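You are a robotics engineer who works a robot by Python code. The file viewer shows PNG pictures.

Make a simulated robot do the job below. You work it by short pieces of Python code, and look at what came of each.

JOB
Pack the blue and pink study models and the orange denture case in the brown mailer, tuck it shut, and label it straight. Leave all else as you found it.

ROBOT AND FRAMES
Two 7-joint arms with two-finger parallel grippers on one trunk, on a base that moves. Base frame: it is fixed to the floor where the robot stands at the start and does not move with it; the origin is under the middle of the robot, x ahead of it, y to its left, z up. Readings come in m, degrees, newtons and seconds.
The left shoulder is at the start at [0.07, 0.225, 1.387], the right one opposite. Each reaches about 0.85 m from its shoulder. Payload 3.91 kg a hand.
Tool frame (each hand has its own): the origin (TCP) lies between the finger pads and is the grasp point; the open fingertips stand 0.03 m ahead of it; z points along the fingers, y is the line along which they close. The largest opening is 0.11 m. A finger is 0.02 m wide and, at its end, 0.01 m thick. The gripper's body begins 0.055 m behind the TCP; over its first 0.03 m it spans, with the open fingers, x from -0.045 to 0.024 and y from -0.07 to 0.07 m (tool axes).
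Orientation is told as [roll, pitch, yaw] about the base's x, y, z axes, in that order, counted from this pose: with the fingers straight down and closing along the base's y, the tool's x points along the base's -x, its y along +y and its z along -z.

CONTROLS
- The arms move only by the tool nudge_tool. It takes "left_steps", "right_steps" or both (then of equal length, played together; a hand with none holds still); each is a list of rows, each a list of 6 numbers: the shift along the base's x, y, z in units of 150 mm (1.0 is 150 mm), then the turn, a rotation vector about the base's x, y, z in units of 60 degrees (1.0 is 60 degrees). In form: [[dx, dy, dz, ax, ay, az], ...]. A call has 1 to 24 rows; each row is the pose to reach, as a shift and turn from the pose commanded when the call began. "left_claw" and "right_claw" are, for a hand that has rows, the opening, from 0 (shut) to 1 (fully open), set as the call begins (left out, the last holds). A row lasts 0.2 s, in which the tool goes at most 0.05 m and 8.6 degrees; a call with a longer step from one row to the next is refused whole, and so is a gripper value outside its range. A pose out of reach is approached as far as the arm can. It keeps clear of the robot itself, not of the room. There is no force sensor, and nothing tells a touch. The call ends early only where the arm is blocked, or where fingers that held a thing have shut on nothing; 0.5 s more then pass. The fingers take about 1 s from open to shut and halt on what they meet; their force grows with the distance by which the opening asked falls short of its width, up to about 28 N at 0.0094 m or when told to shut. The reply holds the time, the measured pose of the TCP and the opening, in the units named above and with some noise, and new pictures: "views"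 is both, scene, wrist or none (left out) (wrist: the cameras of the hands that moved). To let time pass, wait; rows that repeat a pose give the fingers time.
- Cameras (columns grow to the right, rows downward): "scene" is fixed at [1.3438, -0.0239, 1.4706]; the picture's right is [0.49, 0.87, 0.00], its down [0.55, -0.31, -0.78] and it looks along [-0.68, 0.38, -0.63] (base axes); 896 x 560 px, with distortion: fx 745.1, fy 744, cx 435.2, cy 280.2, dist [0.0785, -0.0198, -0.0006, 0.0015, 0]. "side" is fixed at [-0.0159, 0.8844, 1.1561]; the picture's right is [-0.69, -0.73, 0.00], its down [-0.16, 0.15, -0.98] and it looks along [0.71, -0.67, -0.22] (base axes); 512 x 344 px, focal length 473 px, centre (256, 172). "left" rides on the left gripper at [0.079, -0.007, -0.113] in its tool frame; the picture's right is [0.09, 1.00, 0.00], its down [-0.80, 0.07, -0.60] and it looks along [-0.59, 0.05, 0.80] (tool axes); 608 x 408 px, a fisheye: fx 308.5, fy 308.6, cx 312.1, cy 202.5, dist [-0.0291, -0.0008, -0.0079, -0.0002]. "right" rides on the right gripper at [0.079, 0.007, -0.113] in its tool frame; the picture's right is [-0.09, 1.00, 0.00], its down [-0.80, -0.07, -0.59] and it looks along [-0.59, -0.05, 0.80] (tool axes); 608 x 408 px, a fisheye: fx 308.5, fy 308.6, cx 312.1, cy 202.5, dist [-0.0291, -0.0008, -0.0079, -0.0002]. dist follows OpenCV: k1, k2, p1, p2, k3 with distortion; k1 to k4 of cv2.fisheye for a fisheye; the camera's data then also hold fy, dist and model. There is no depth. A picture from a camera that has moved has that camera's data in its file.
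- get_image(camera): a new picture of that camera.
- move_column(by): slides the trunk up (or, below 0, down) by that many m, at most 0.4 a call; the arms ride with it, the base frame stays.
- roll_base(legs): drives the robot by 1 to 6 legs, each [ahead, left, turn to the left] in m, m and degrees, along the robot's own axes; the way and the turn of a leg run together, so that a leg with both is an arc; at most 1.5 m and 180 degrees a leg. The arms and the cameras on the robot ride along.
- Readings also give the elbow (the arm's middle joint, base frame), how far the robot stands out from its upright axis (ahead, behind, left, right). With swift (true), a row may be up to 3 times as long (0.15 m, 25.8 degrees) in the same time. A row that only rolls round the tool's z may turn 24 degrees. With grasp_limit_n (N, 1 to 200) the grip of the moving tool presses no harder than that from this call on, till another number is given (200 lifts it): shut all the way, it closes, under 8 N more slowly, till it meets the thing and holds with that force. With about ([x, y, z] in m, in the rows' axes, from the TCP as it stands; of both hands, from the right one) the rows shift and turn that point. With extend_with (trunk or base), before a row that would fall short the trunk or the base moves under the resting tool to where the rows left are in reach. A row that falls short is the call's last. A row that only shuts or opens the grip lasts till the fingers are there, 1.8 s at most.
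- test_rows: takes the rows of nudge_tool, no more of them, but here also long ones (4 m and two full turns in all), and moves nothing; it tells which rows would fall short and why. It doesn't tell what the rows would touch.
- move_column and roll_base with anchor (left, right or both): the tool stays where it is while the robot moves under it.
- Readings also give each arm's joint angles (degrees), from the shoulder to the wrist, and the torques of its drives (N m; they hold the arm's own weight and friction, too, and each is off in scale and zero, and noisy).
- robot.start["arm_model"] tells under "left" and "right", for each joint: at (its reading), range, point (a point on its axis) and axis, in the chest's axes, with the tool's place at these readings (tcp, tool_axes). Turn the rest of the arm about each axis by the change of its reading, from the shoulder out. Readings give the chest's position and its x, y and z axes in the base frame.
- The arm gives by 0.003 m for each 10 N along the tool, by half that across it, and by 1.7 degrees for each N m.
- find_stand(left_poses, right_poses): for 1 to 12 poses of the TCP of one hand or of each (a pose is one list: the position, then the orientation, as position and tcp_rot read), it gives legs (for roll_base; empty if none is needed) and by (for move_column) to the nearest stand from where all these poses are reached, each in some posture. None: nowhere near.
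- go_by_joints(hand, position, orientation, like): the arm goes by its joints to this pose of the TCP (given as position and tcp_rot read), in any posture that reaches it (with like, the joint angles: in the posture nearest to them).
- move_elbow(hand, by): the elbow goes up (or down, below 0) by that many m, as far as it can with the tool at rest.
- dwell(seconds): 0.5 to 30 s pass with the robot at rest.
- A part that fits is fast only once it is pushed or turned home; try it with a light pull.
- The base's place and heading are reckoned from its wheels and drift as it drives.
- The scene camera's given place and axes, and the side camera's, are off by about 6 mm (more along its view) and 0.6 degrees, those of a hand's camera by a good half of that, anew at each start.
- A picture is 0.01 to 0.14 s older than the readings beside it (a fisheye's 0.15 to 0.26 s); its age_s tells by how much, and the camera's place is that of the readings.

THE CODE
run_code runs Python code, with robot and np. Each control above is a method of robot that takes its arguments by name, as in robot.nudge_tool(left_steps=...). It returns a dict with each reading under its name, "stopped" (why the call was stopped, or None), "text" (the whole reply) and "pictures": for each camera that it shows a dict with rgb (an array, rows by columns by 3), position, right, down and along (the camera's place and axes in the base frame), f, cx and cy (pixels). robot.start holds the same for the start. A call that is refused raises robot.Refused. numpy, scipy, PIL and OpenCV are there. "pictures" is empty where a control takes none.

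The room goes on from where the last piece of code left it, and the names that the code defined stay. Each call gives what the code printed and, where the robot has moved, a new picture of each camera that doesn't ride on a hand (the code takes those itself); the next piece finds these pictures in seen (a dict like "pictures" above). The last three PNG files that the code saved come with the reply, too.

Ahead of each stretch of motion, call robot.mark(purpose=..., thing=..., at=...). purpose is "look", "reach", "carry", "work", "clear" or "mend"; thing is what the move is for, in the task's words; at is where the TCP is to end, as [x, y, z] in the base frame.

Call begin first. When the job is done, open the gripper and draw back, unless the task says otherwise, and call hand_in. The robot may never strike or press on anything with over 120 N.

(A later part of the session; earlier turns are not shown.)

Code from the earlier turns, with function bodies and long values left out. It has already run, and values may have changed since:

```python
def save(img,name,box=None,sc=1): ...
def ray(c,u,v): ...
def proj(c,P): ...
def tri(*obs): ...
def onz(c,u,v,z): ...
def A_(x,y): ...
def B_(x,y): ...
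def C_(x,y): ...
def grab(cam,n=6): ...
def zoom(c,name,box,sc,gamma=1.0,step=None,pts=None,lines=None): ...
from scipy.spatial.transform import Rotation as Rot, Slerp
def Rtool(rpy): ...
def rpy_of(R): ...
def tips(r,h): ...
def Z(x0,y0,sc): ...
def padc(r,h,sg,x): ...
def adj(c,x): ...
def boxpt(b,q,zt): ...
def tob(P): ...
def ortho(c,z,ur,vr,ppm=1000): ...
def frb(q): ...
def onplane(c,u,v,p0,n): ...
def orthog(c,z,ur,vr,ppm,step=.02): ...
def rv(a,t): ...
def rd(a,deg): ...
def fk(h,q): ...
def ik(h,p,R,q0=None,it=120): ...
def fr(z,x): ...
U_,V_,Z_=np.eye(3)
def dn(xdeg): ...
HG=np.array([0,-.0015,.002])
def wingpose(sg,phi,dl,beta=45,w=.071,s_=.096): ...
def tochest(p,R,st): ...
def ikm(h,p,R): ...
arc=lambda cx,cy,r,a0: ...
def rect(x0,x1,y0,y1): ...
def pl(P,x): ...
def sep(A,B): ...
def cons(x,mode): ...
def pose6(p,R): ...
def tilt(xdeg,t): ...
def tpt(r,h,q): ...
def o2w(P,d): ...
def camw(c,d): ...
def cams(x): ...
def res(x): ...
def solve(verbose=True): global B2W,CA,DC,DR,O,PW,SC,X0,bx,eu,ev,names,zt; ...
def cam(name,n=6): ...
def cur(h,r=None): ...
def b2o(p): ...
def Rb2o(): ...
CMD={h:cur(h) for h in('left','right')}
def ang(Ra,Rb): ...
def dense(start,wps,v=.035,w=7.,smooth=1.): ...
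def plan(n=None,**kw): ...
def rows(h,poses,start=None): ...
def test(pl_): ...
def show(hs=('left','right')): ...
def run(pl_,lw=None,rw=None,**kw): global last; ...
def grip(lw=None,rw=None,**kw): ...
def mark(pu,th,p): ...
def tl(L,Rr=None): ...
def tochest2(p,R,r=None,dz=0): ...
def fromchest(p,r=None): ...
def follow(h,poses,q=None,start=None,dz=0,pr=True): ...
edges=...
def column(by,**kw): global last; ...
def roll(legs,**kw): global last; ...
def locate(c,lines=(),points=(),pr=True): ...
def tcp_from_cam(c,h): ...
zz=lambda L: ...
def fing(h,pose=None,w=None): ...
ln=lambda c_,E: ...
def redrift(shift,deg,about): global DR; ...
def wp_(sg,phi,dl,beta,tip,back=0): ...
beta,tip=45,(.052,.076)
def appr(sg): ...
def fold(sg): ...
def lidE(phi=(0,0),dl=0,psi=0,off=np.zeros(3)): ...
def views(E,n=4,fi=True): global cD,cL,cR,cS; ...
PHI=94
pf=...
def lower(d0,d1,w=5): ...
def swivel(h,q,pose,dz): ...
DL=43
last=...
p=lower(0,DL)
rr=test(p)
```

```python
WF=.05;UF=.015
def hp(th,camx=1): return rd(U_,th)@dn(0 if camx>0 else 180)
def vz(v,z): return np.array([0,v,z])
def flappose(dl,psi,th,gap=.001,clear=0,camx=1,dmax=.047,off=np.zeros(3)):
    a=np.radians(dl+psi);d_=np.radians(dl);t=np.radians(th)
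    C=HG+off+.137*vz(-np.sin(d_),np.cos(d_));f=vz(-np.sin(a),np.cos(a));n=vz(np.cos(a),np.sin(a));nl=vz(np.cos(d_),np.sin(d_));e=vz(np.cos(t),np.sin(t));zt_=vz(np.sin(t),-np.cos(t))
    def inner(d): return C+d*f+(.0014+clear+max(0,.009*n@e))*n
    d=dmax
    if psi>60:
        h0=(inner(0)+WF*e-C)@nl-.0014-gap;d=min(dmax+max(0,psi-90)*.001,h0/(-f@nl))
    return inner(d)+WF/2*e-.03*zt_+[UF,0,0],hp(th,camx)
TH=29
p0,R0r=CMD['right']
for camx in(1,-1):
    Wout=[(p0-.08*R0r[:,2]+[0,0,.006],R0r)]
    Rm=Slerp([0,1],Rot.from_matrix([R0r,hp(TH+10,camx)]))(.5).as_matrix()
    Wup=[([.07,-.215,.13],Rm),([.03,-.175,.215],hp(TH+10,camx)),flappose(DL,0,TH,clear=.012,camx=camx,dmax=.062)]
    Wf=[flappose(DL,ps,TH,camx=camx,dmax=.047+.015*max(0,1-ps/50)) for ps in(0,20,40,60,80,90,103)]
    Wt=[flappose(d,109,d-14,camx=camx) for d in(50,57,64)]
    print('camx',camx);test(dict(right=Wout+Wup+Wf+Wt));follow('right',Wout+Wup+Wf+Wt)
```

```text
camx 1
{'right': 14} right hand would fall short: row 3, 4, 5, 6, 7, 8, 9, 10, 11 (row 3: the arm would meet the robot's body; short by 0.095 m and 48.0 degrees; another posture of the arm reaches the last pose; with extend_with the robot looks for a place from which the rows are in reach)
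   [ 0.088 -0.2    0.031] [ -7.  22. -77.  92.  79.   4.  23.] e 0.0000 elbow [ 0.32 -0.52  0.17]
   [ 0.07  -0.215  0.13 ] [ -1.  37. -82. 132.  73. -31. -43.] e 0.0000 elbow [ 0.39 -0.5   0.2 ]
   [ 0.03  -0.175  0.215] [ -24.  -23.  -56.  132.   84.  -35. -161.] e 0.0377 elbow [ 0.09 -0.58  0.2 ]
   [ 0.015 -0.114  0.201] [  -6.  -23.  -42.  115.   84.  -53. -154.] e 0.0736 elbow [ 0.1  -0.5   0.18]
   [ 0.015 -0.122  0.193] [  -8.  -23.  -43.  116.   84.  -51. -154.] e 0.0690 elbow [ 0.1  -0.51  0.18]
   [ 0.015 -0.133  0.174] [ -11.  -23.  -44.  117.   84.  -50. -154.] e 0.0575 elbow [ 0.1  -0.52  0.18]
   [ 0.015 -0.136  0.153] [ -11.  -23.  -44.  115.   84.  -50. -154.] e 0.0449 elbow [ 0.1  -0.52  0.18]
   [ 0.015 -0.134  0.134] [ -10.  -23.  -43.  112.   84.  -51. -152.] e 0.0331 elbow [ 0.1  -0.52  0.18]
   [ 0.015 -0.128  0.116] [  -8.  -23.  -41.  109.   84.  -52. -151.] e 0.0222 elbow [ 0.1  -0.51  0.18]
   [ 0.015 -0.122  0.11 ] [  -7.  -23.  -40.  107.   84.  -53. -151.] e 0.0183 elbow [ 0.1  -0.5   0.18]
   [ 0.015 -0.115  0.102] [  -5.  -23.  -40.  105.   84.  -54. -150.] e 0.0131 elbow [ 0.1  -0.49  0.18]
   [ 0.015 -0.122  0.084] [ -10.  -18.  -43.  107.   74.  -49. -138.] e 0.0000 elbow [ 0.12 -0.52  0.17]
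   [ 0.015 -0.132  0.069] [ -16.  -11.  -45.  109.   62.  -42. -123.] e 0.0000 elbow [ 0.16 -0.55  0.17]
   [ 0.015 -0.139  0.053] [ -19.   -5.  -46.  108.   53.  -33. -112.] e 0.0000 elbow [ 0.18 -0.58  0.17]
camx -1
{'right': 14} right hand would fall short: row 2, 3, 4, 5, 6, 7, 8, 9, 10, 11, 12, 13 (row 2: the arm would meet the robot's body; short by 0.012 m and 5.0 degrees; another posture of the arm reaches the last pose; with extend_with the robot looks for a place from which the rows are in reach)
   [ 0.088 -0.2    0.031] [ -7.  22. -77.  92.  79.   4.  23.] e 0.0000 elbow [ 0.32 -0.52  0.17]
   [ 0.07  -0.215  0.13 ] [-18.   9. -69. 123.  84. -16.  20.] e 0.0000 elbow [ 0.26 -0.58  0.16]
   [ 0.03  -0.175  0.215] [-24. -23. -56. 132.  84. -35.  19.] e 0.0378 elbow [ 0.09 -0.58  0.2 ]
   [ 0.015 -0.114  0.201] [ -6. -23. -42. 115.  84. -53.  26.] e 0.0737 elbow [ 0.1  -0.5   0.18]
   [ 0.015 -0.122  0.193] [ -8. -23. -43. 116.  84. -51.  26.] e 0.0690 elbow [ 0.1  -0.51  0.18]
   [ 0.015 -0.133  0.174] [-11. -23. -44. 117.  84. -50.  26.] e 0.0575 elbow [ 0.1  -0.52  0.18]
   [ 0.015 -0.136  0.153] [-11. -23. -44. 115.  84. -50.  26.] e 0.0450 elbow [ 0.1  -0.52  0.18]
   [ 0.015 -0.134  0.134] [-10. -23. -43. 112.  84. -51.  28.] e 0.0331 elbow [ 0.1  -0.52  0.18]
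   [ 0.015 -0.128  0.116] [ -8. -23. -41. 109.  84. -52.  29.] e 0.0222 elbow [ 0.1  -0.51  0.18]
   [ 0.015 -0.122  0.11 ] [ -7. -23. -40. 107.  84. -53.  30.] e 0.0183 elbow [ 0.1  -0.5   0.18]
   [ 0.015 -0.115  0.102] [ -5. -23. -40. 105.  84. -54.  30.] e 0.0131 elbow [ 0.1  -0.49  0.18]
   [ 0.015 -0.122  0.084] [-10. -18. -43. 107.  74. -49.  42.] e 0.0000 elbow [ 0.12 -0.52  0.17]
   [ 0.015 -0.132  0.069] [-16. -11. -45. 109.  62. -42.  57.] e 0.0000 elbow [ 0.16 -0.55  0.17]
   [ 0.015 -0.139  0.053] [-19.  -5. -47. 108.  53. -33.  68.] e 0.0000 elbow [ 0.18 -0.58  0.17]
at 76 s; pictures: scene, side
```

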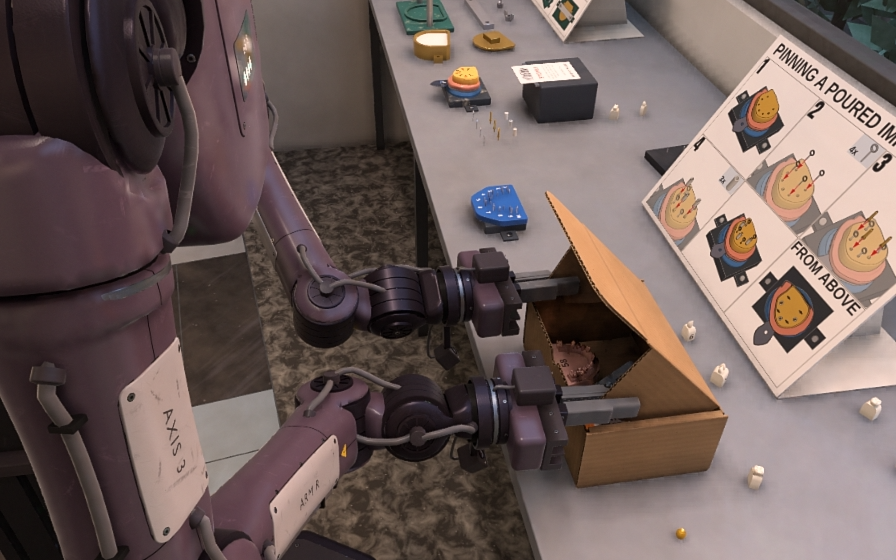

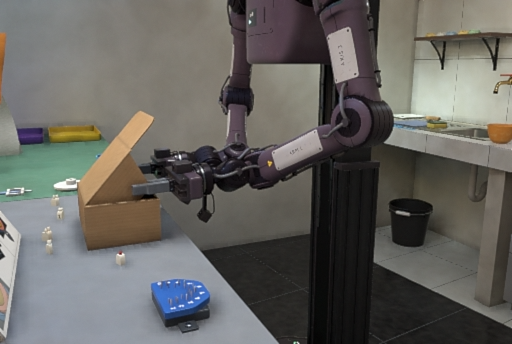

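```python
def fkbox(h,q,dz=0):
    pp,RR,_,pt=fk(h,q);A=np.array(last['chest axes']);R=Rb2o().T@A.T@RR;U,_,Vt=np.linalg.svd(R)
    return fromchest(pp)+[0,0,dz],U@Vt
UF=.025
for camx,TH0 in((1,33),(-1,33)):
    th=lambda ps:TH0+(TH-TH0)*min(1,ps/60)
    pre=flappose(DL,0,TH0,clear=.012,camx=camx,dmax=.062)
    Wf=[flappose(DL,ps,th(ps),camx=camx,dmax=.047+.015*max(0,1-ps/50)) for ps in(0,30,60,80,103)]
    Wt=[flappose(d,109,d-14,camx=camx) for d in(54,64)]
    q1=follow('right',Wout,pr=False)[-1]
    q2,e,mg=ik('right',*tochest2(*pre),[20,10,-40,125,0,-100,-60 if camx>0 else 120]);print('camx',camx,np.round(q2),e,mg)
    Wj=[fkbox('right',q1+(q2-q1)*t) for t in(.2,.4,.6,.8)]
    for p_,R_ in Wj: print(p_,R_[:,2],R_[:,0])
    test(dict(right=Wout+Wj+[pre]+Wf+Wt));follow('right',Wout+Wj+[pre]+Wf+Wt)
```

```text
camx 1 [  23.   15.  -53.  123.    7. -104.  -45.] 1.4135403575043192e-16 11.31602778491714
[ 0.0509 -0.1407  0.0276] [-0.0223  0.954  -0.299 ] [ 0.0816 -0.2964 -0.9516]
[ 0.0119 -0.1071  0.049 ] [-0.1352  0.8503 -0.5086] [ 0.3262 -0.4465 -0.8332]
[-0.0118 -0.0967  0.0896] [-0.2022  0.7171 -0.667 ] [ 0.6368 -0.4211 -0.6458]
[-0.0083 -0.1025  0.1417] [-0.1622  0.6018 -0.782 ] [ 0.8985 -0.2376 -0.3692]
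{'right': 13} every row is in reach
   [ 0.088 -0.2    0.031] [ -7.  22. -77.  92.  79.   4.  23.] e 0.0000 elbow [ 0.32 -0.52  0.17]
   [ 0.051 -0.141  0.028] [  1.  21. -74.  98.  66. -19.  10.] e 0.0000 elbow [ 0.32 -0.49  0.16]
   [ 0.012 -0.107  0.049] [  8.  21. -71. 104.  52. -41.  -1.] e 0.0000 elbow [ 0.32 -0.45  0.17]
   [-0.012 -0.097  0.09 ] [ 15.  21. -66. 111.  34. -62. -11.] e 0.0000 elbow [ 0.32 -0.42  0.18]
   [-0.008 -0.103  0.142] [ 17.  17. -57. 117.  16. -82. -26.] e 0.0000 elbow [ 0.31 -0.4   0.17]
   [ 0.025 -0.116  0.201] [  22.   15.  -52.  123.    5. -104.  -44.] e 0.0000 elbow [ 0.3  -0.37  0.18]
   [ 0.025 -0.125  0.193] [  21.   17.  -54.  124.    5. -103.  -42.] e 0.0000 elbow [ 0.31 -0.38  0.18]
   [ 0.025 -0.137  0.164] [  19.   19.  -56.  124.    6. -100.  -40.] e 0.0000 elbow [ 0.31 -0.39  0.18]
   [ 0.025 -0.134  0.134] [ 16.  19. -55. 120.   6. -97. -42.] e 0.0000 elbow [ 0.31 -0.4   0.18]
   [ 0.025 -0.128  0.116] [ 16.  19. -55. 117.   6. -94. -41.] e 0.0000 elbow [ 0.31 -0.41  0.18]
   [ 0.025 -0.115  0.102] [ 16.  18. -54. 114.   6. -91. -42.] e 0.0000 elbow [ 0.31 -0.41  0.17]
   [ 0.025 -0.128  0.076] [ 34.  30. -83. 115.  13. -82. -22.] e 0.0000 elbow [ 0.37 -0.35  0.23]
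   [ 0.025 -0.139  0.053] [  60.   25. -119.  112.   27.  -82.   -3.] e 0.0000 elbow [ 0.35 -0.26  0.3 ]
camx -1 [  26.   17.  -58.  123.   17. -104.  130.] 1.9823154719961314e-16 10.99143010390307
[ 0.0573 -0.1401  0.03  ] [-0.0023  0.9579 -0.2872] [-0.5042 -0.2491 -0.8269]
[ 0.0227 -0.1049  0.0516] [-0.0986  0.8638 -0.4941] [-0.7805 -0.3752 -0.5001]
[-0.0005 -0.093   0.0914] [-0.1627  0.7386 -0.6542] [-0.9076 -0.3721 -0.1944]
[-0.0009 -0.0992  0.1427] [-0.1365  0.6202 -0.7725] [-0.9706 -0.2399 -0.0211]
{'right': 13} every row is in reach
   [ 0.088 -0.2    0.031] [ -7.  22. -77.  92.  79.   4.  23.] e 0.0000 elbow [ 0.32 -0.52  0.17]
   [ 0.057 -0.14   0.03 ] [ -3.  20. -69.  99.  64. -15.  43.] e 0.0000 elbow [ 0.31 -0.51  0.16]
   [ 0.023 -0.105  0.052] [ -2.  16. -60. 105.  49. -35.  59.] e 0.0000 elbow [ 0.29 -0.49  0.16]
   [-0.    -0.093  0.091] [ -1.   7. -52. 110.  44. -54.  66.] e 0.0000 elbow [ 0.25 -0.49  0.15]
   [-0.001 -0.099  0.143] [ 16.   4. -62. 111.  81. -77.  53.] e 0.0000 elbow [ 0.24 -0.4   0.16]
   [ 0.025 -0.116  0.201] [  56.   20.  -90.  118.   77. -114.  103.] e 0.0000 elbow [ 0.33 -0.26  0.29]
   [ 0.025 -0.125  0.193] [  56.   21.  -93.  119.   77. -113.  105.] e 0.0000 elbow [ 0.33 -0.26  0.29]
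   [ 0.025 -0.137  0.164] [  52.   21.  -94.  118.   78. -110.  105.] e 0.0000 elbow [ 0.33 -0.27  0.27]
   [ 0.025 -0.134  0.134] [  46.   19.  -91.  113.   82. -107.   97.] e 0.0000 elbow [ 0.32 -0.29  0.25]
   [ 0.025 -0.128  0.116] [  41.   18.  -88.  110.   84. -103.   92.] e 0.0001 elbow [ 0.31 -0.3   0.23]
   [ 0.025 -0.115  0.102] [ 34.  15. -80. 106.  84. -98.  84.] e 0.0000 elbow [ 0.3  -0.33  0.21]
   [ 0.025 -0.128  0.076] [ 19.  15. -77. 108.  79. -73.  85.] e 0.0000 elbow [ 0.29 -0.39  0.17]
   [ 0.025 -0.139  0.053] [ 14.  18. -80. 106.  74. -57.  95.] e 0.0000 elbow [ 0.31 -0.42  0.17]
at 76 s; pictures: scene, side
```

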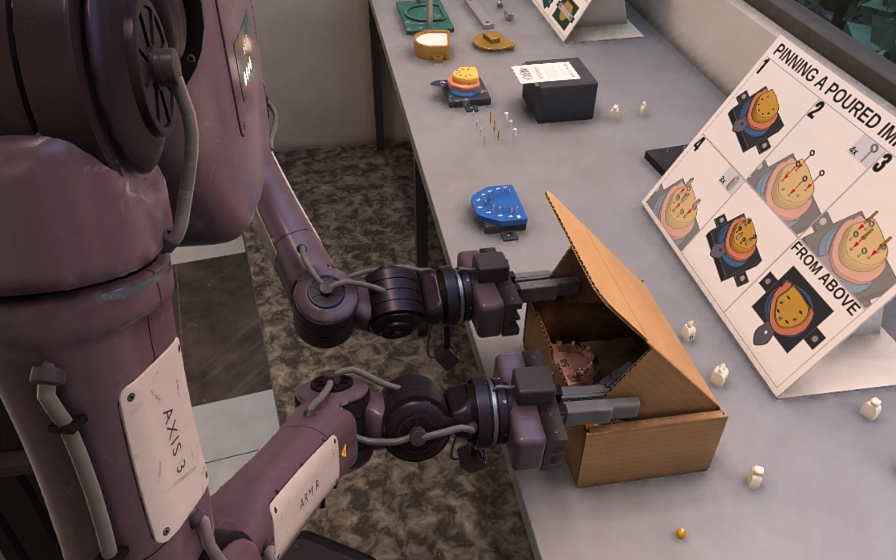

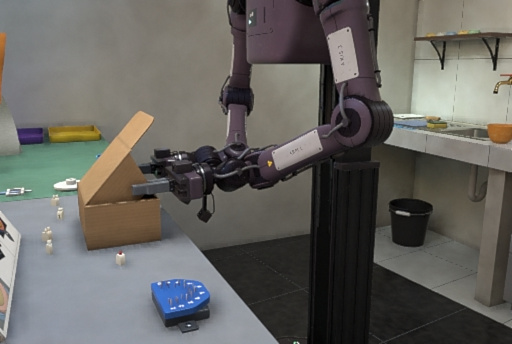

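```python
def handpts(w):
    P=[]
    def bxp(x0,x1,y0,y1,z0,z1,st=.006):
        g=np.array(np.meshgrid(*[np.linspace(a,b,max(2,int(abs(b-a)/st)+1)) for a,b in((x0,x1),(y0,y1),(z0,z1))])).reshape(3,-1).T;P.append(g)
    for sg in(1,-1):
        bxp(-.01,.01,sg*w/2,sg*(w/2+.01),.005,.03,.003);bxp(-.011,.011,sg*w/2,sg*(w/2+.015),-.055,.005,.004)
    bxp(-.024,.024,-.064,.064,-.10,-.05);bxp(-.045,0,-.018,.018,-.095,-.055);bxp(.06,.105,-.022,.022,-.135,-.1);bxp(-.04,.04,-.045,.045,-.23,-.1,.012)
    return np.concatenate(P)
from scipy.spatial import cKDTree
def boxcloud(dl,psi):
    P=[];g=lambda a,b:np.linspace(a,b,int(abs(b-a)/.002)+1)
    M=lambda *a:np.array(np.meshgrid(*a)).reshape(3,-1).T
    P+=[M([-.1086,-.0995,.0995,.1086],g(-.1441,0),g(-.087,0)),M(g(-.1086,.1086),[-.1441,-.141,0],g(-.087,0))]
    L=np.r_[M(g(-.097,.097),[.0014],g(0,.137)),M(g(-.093,.093),[.0014],g(0,.079))@rd(U_,psi).T+[0,0,.137],M([-.097,.097],g(-.079,0),g(.06,.103))]
    return np.concatenate(P+[L@rd(U_,dl).T+HG])
def clearance(poses,w,cloud):
    T=cKDTree(cloud);H=handpts(w);return np.round([1e3*T.query(H@R.T+p)[0].min() for p,R in poses],0)
camx=1;TH0=33
hr=lambda th,roll:rd(U_,th)@dn(-90+roll)
pre=flappose(DL,0,TH0,clear=.010,dmax=.062)
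Wup=[([.16,-.175,.048],hr(60,20)),([.165,-.13,.115],hr(42,55)),([.145,-.118,.212],hr(33,88)),(pre[0]+[.03,0,.005],pre[1]),pre]
Wf=[flappose(DL,ps,th(ps),dmax=.047+.015*max(0,1-ps/50)) for ps in(0,30,60,80,103)]
Wt=[flappose(d,109,d-14) for d in(54,64)]
rr=test(dict(right=Wout+Wup+Wf+Wt));follow('right',Wout+Wup+Wf+Wt)
P_,Q_=dense(Wout[0],Wup,v=.04,w=8)
cl=clearance(list(zip(P_[::20],Q_[::20])),WF,boxcloud(DL,0));print(cl)
LH=handpts(.003)@CMD['left'][1].T+CMD['left'][0];print(clearance(Wf,WF,LH))
if 'every row' in rr['text'] and cl.min()>5:
    mark('clear','right side flap of the brown mailer',Wout[0][0])
    grip(rw=.016)
    run(plan(right=Wout,v=.03))
    views(lidE((PHI,90),DL)+edges()[:1])
```

```text
{'right': 13} every row is in reach
   [ 0.088 -0.2    0.031] [ -7.  22. -77.  92.  79.   4.  23.] e 0.0000 elbow [ 0.32 -0.52  0.17]
   [ 0.16  -0.175  0.048] [ -1.  46. -73. 120.  62. -35.   1.] e 0.0000 elbow [ 0.43 -0.5   0.23]
   [ 0.165 -0.13   0.115] [ -1.  47. -39. 132.  -1. -70.   2.] e 0.0000 elbow [ 0.44 -0.49  0.24]
   [ 0.145 -0.118  0.212] [  -2.   -1.  -12.  134.  -32. -101.  -49.] e 0.0000 elbow [ 0.22 -0.48  0.15]
   [ 0.055 -0.118  0.205] [   8.    4.  -31.  126.  -34. -105.  -30.] e 0.0000 elbow [ 0.24 -0.43  0.16]
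   [ 0.025 -0.118  0.2  ] [  12.    4.  -37.  122.  -33. -105.  -24.] e 0.0000 elbow [ 0.24 -0.41  0.16]
   [ 0.025 -0.125  0.193] [  11.    5.  -38.  123.  -34. -104.  -23.] e 0.0000 elbow [ 0.25 -0.42  0.16]
   [ 0.025 -0.137  0.164] [   9.    8.  -39.  123.  -34. -102.  -20.] e 0.0000 elbow [ 0.26 -0.43  0.16]
   [ 0.025 -0.134  0.134] [  9.  10. -40. 119. -34. -98. -18.] e 0.0000 elbow [ 0.27 -0.43  0.16]
   [ 0.025 -0.128  0.116] [ 11.  12. -42. 116. -34. -95. -16.] e 0.0000 elbow [ 0.28 -0.43  0.16]
   [ 0.025 -0.115  0.102] [ 13.  13. -43. 113. -34. -92. -15.] e 0.0000 elbow [ 0.29 -0.42  0.17]
   [ 0.025 -0.128  0.076] [ 36.  30. -77. 114. -23. -82.   9.] e 0.0000 elbow [ 0.37 -0.34  0.24]
   [ 0.025 -0.139  0.053] [  63.   26. -114.  113.   -9.  -82.   29.] e 0.0000 elbow [ 0.35 -0.25  0.32]
[32. 31. 29. 26. 23. 24. 32. 37. 41. 39. 30. 28. 37. 40. 39. 31. 15. 12. 10.]
[110.  82.  60.  52.  53.]
t 76.7
right p [ 0.0915 -0.1206  0.0225] err mm [-0.4 -0.8  0.7] deg 0.4 w 0.016 q [0.8, 19.4, -72.3, 84.6, 71.7, -0.8, 27.1] tq [4.53, -2.74, 1.67, 7.86, 0.7, 0.81, -0.11]
t 78.1
right p [ 0.0873 -0.1979  0.031 ] err mm [-0.6  1.8  0.3] deg 0.3 w 0.0159 q [-15.9, 19.6, -65.0, 94.2, 69.2, 11.5, 18.7] tq [0.93, -2.45, 0.04, 7.91, 0.51, 0.98, -0.09]
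at 78 s; pictures: scene, side, a.png, b.png, c.png
```

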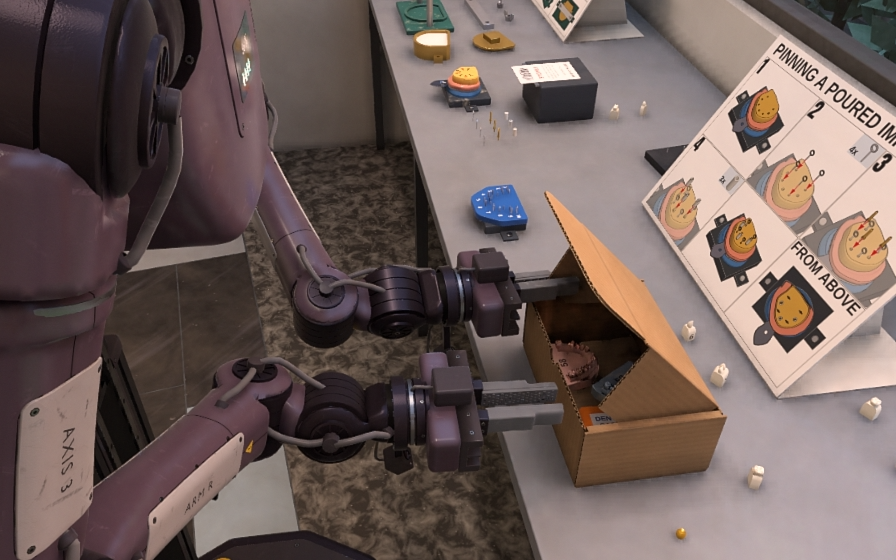

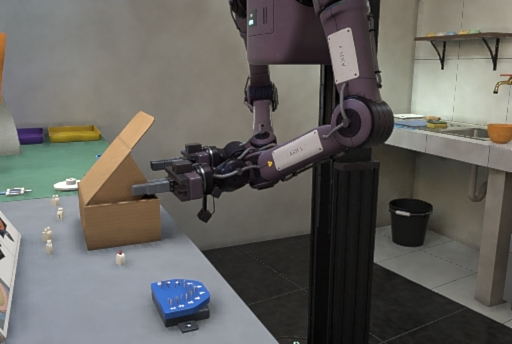

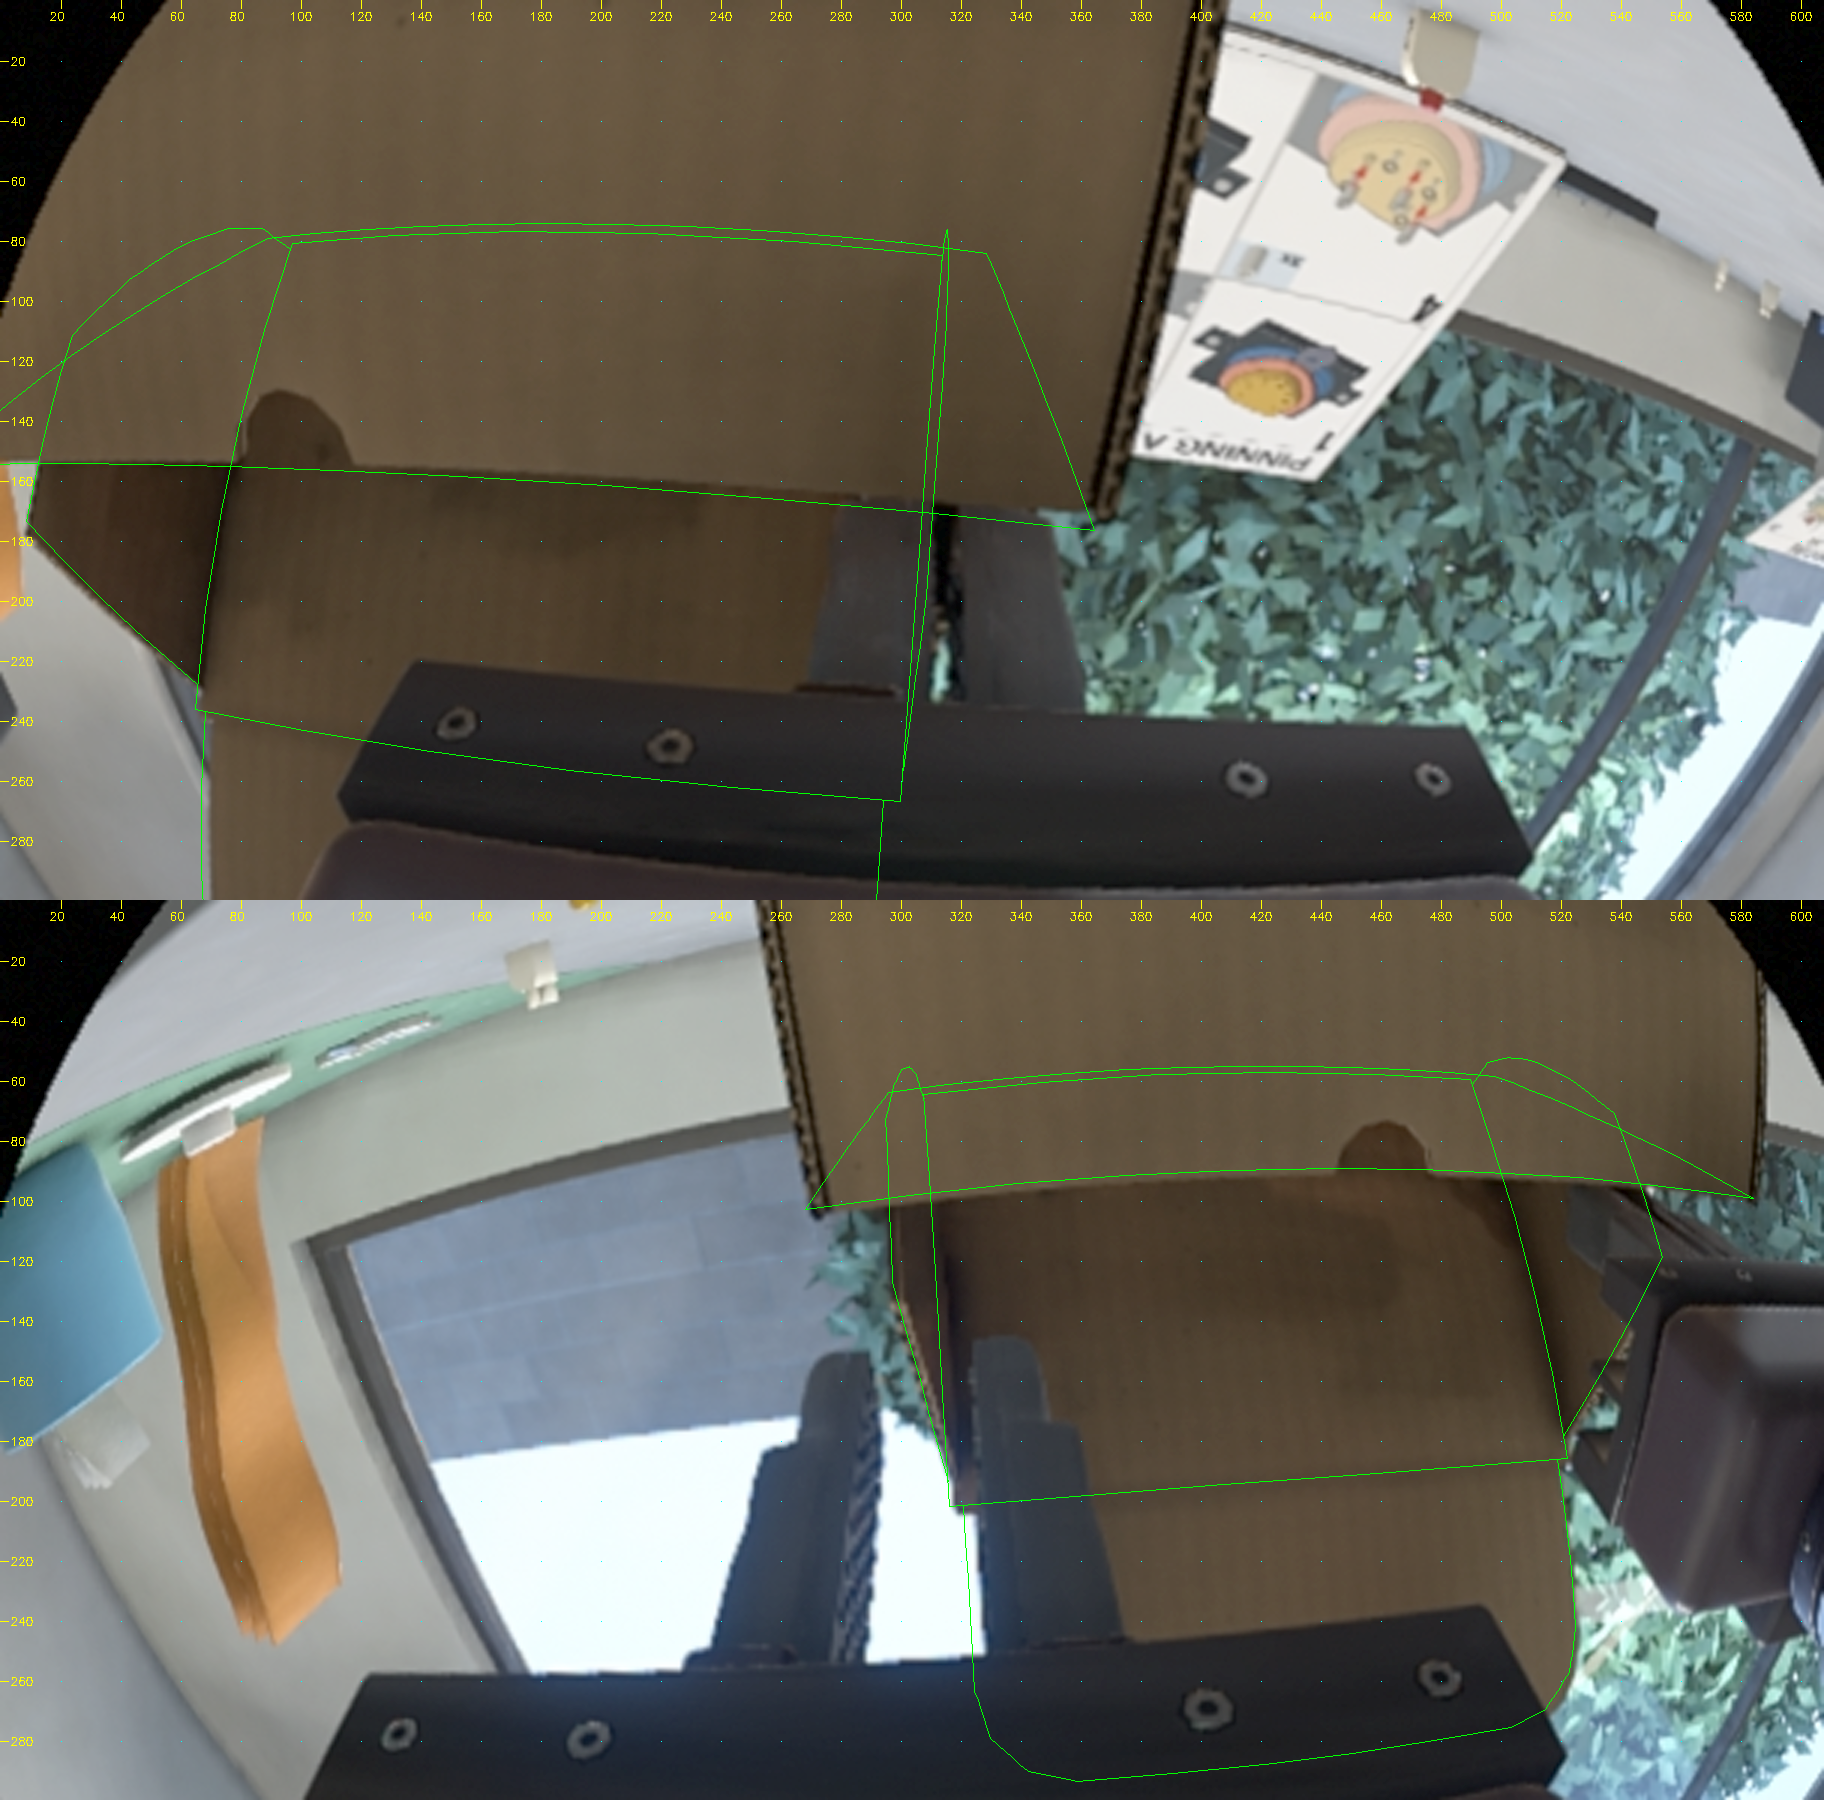

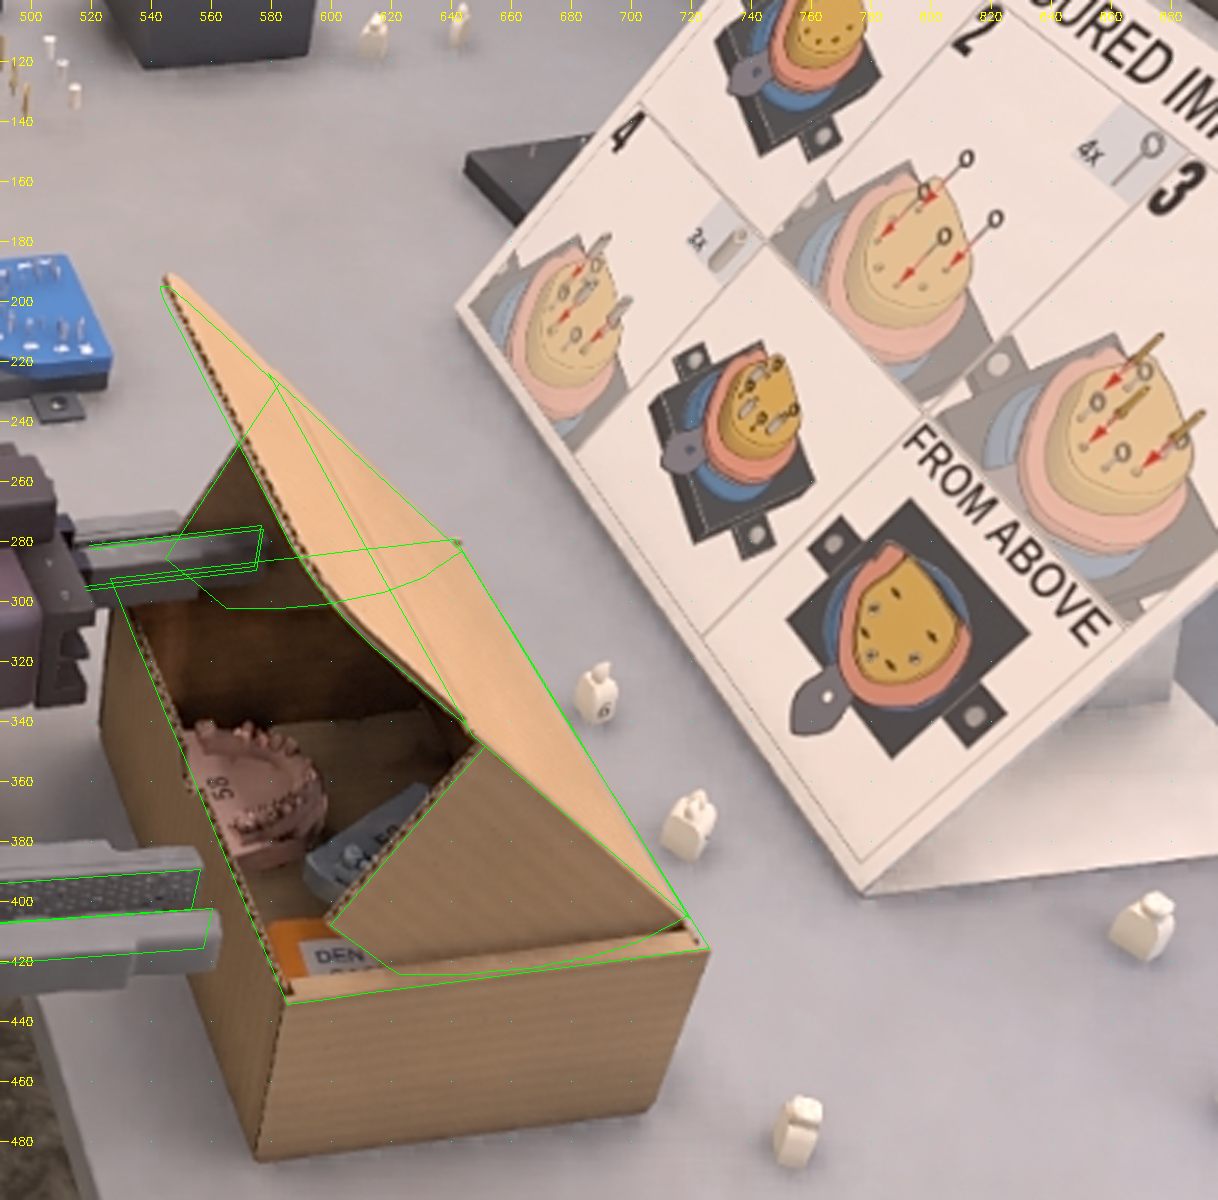

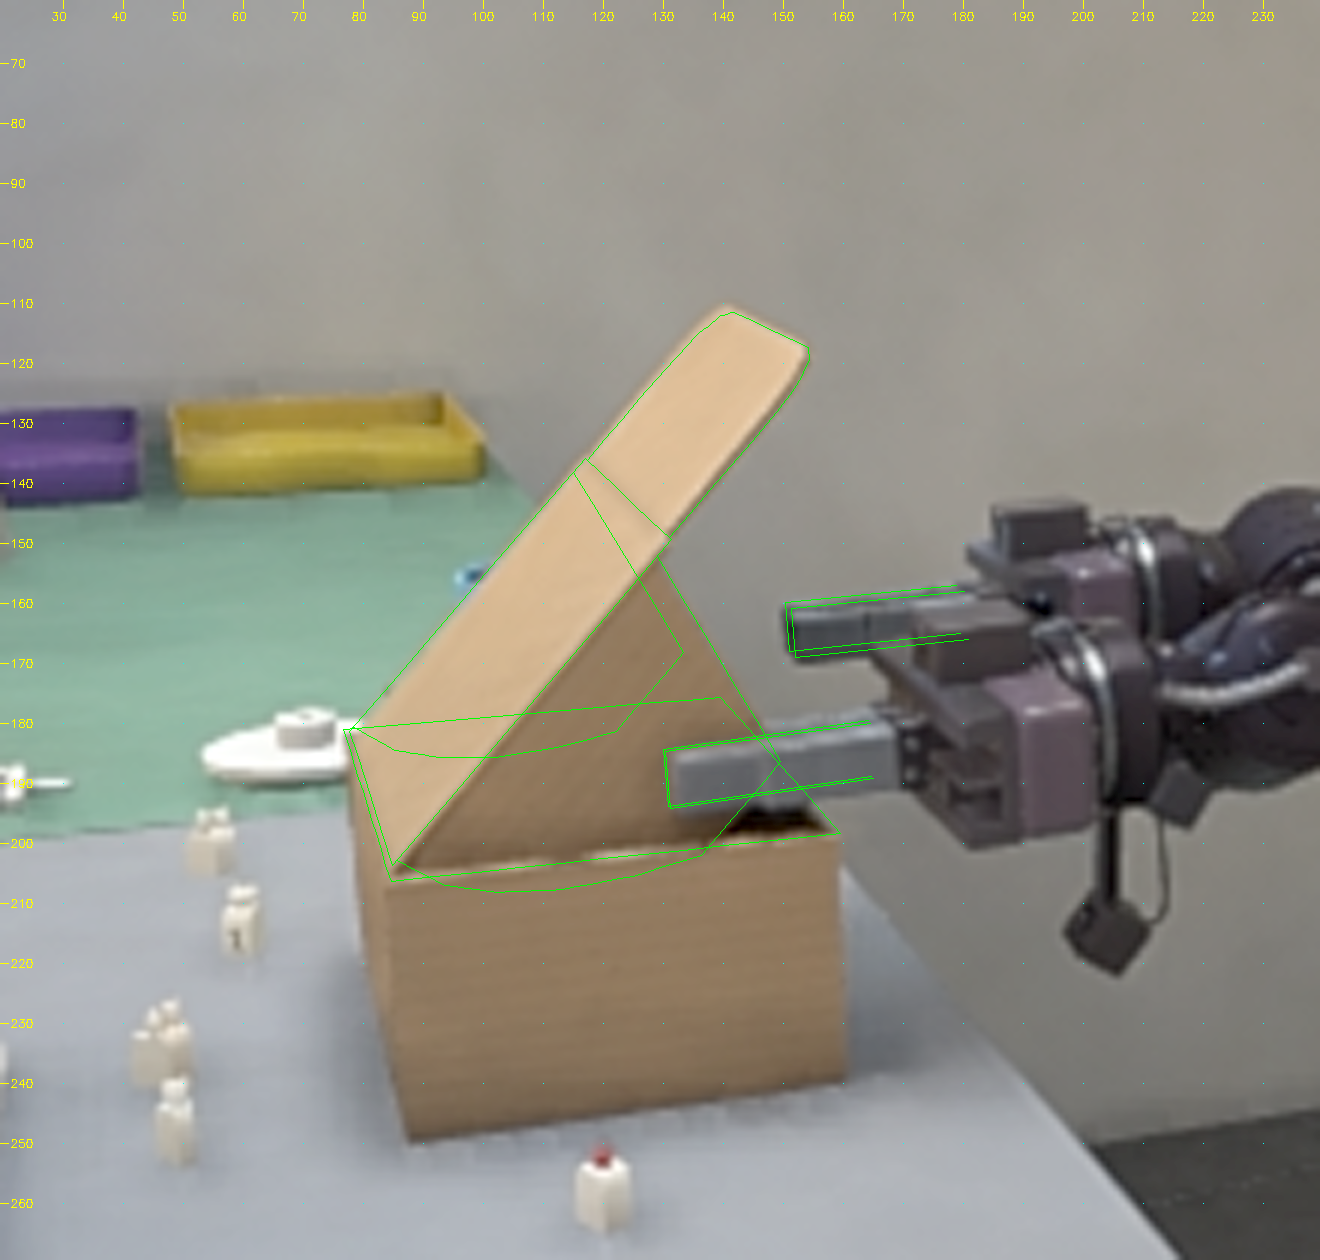

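```python
p=plan(right=Wup,v=.04,w=8);rr=test(p);test(dict(right=Wup+Wf+Wt))
if 'every row' in rr['text']:
    mark('reach','tuck flap of the brown mailer',pre[0])
    run(p,rw=WF)
    views(lidE((PHI,90),DL)+edges()[:1])
    Wf=[flappose(DL,ps,th(ps),dmax=.047+.015*max(0,1-ps/60)) for ps in np.linspace(0,102,35)]
    pf=plan(right=Wf,v=.012,smooth=.6);test(pf);test(dict(right=pf['right']+Wt))
```

```text
{'right': 19} every row is in reach
{'right': 12} every row is in reach
t 82.5
right p [ 0.0255 -0.1169  0.2008] err mm [0.5 0.8 0.7] deg 0.2 w 0.0499 q [15.2, 9.4, -42.6, 124.0, -18.8, -104.0, -31.0] tq [8.21, -4.17, 3.07, 7.8, 0.38, 0.33, -0.14]
{'right': 12} every row is in reach
{'right': 14} every row is in reach
at 82 s; pictures: scene, side, a.png, b.png, c.png
```

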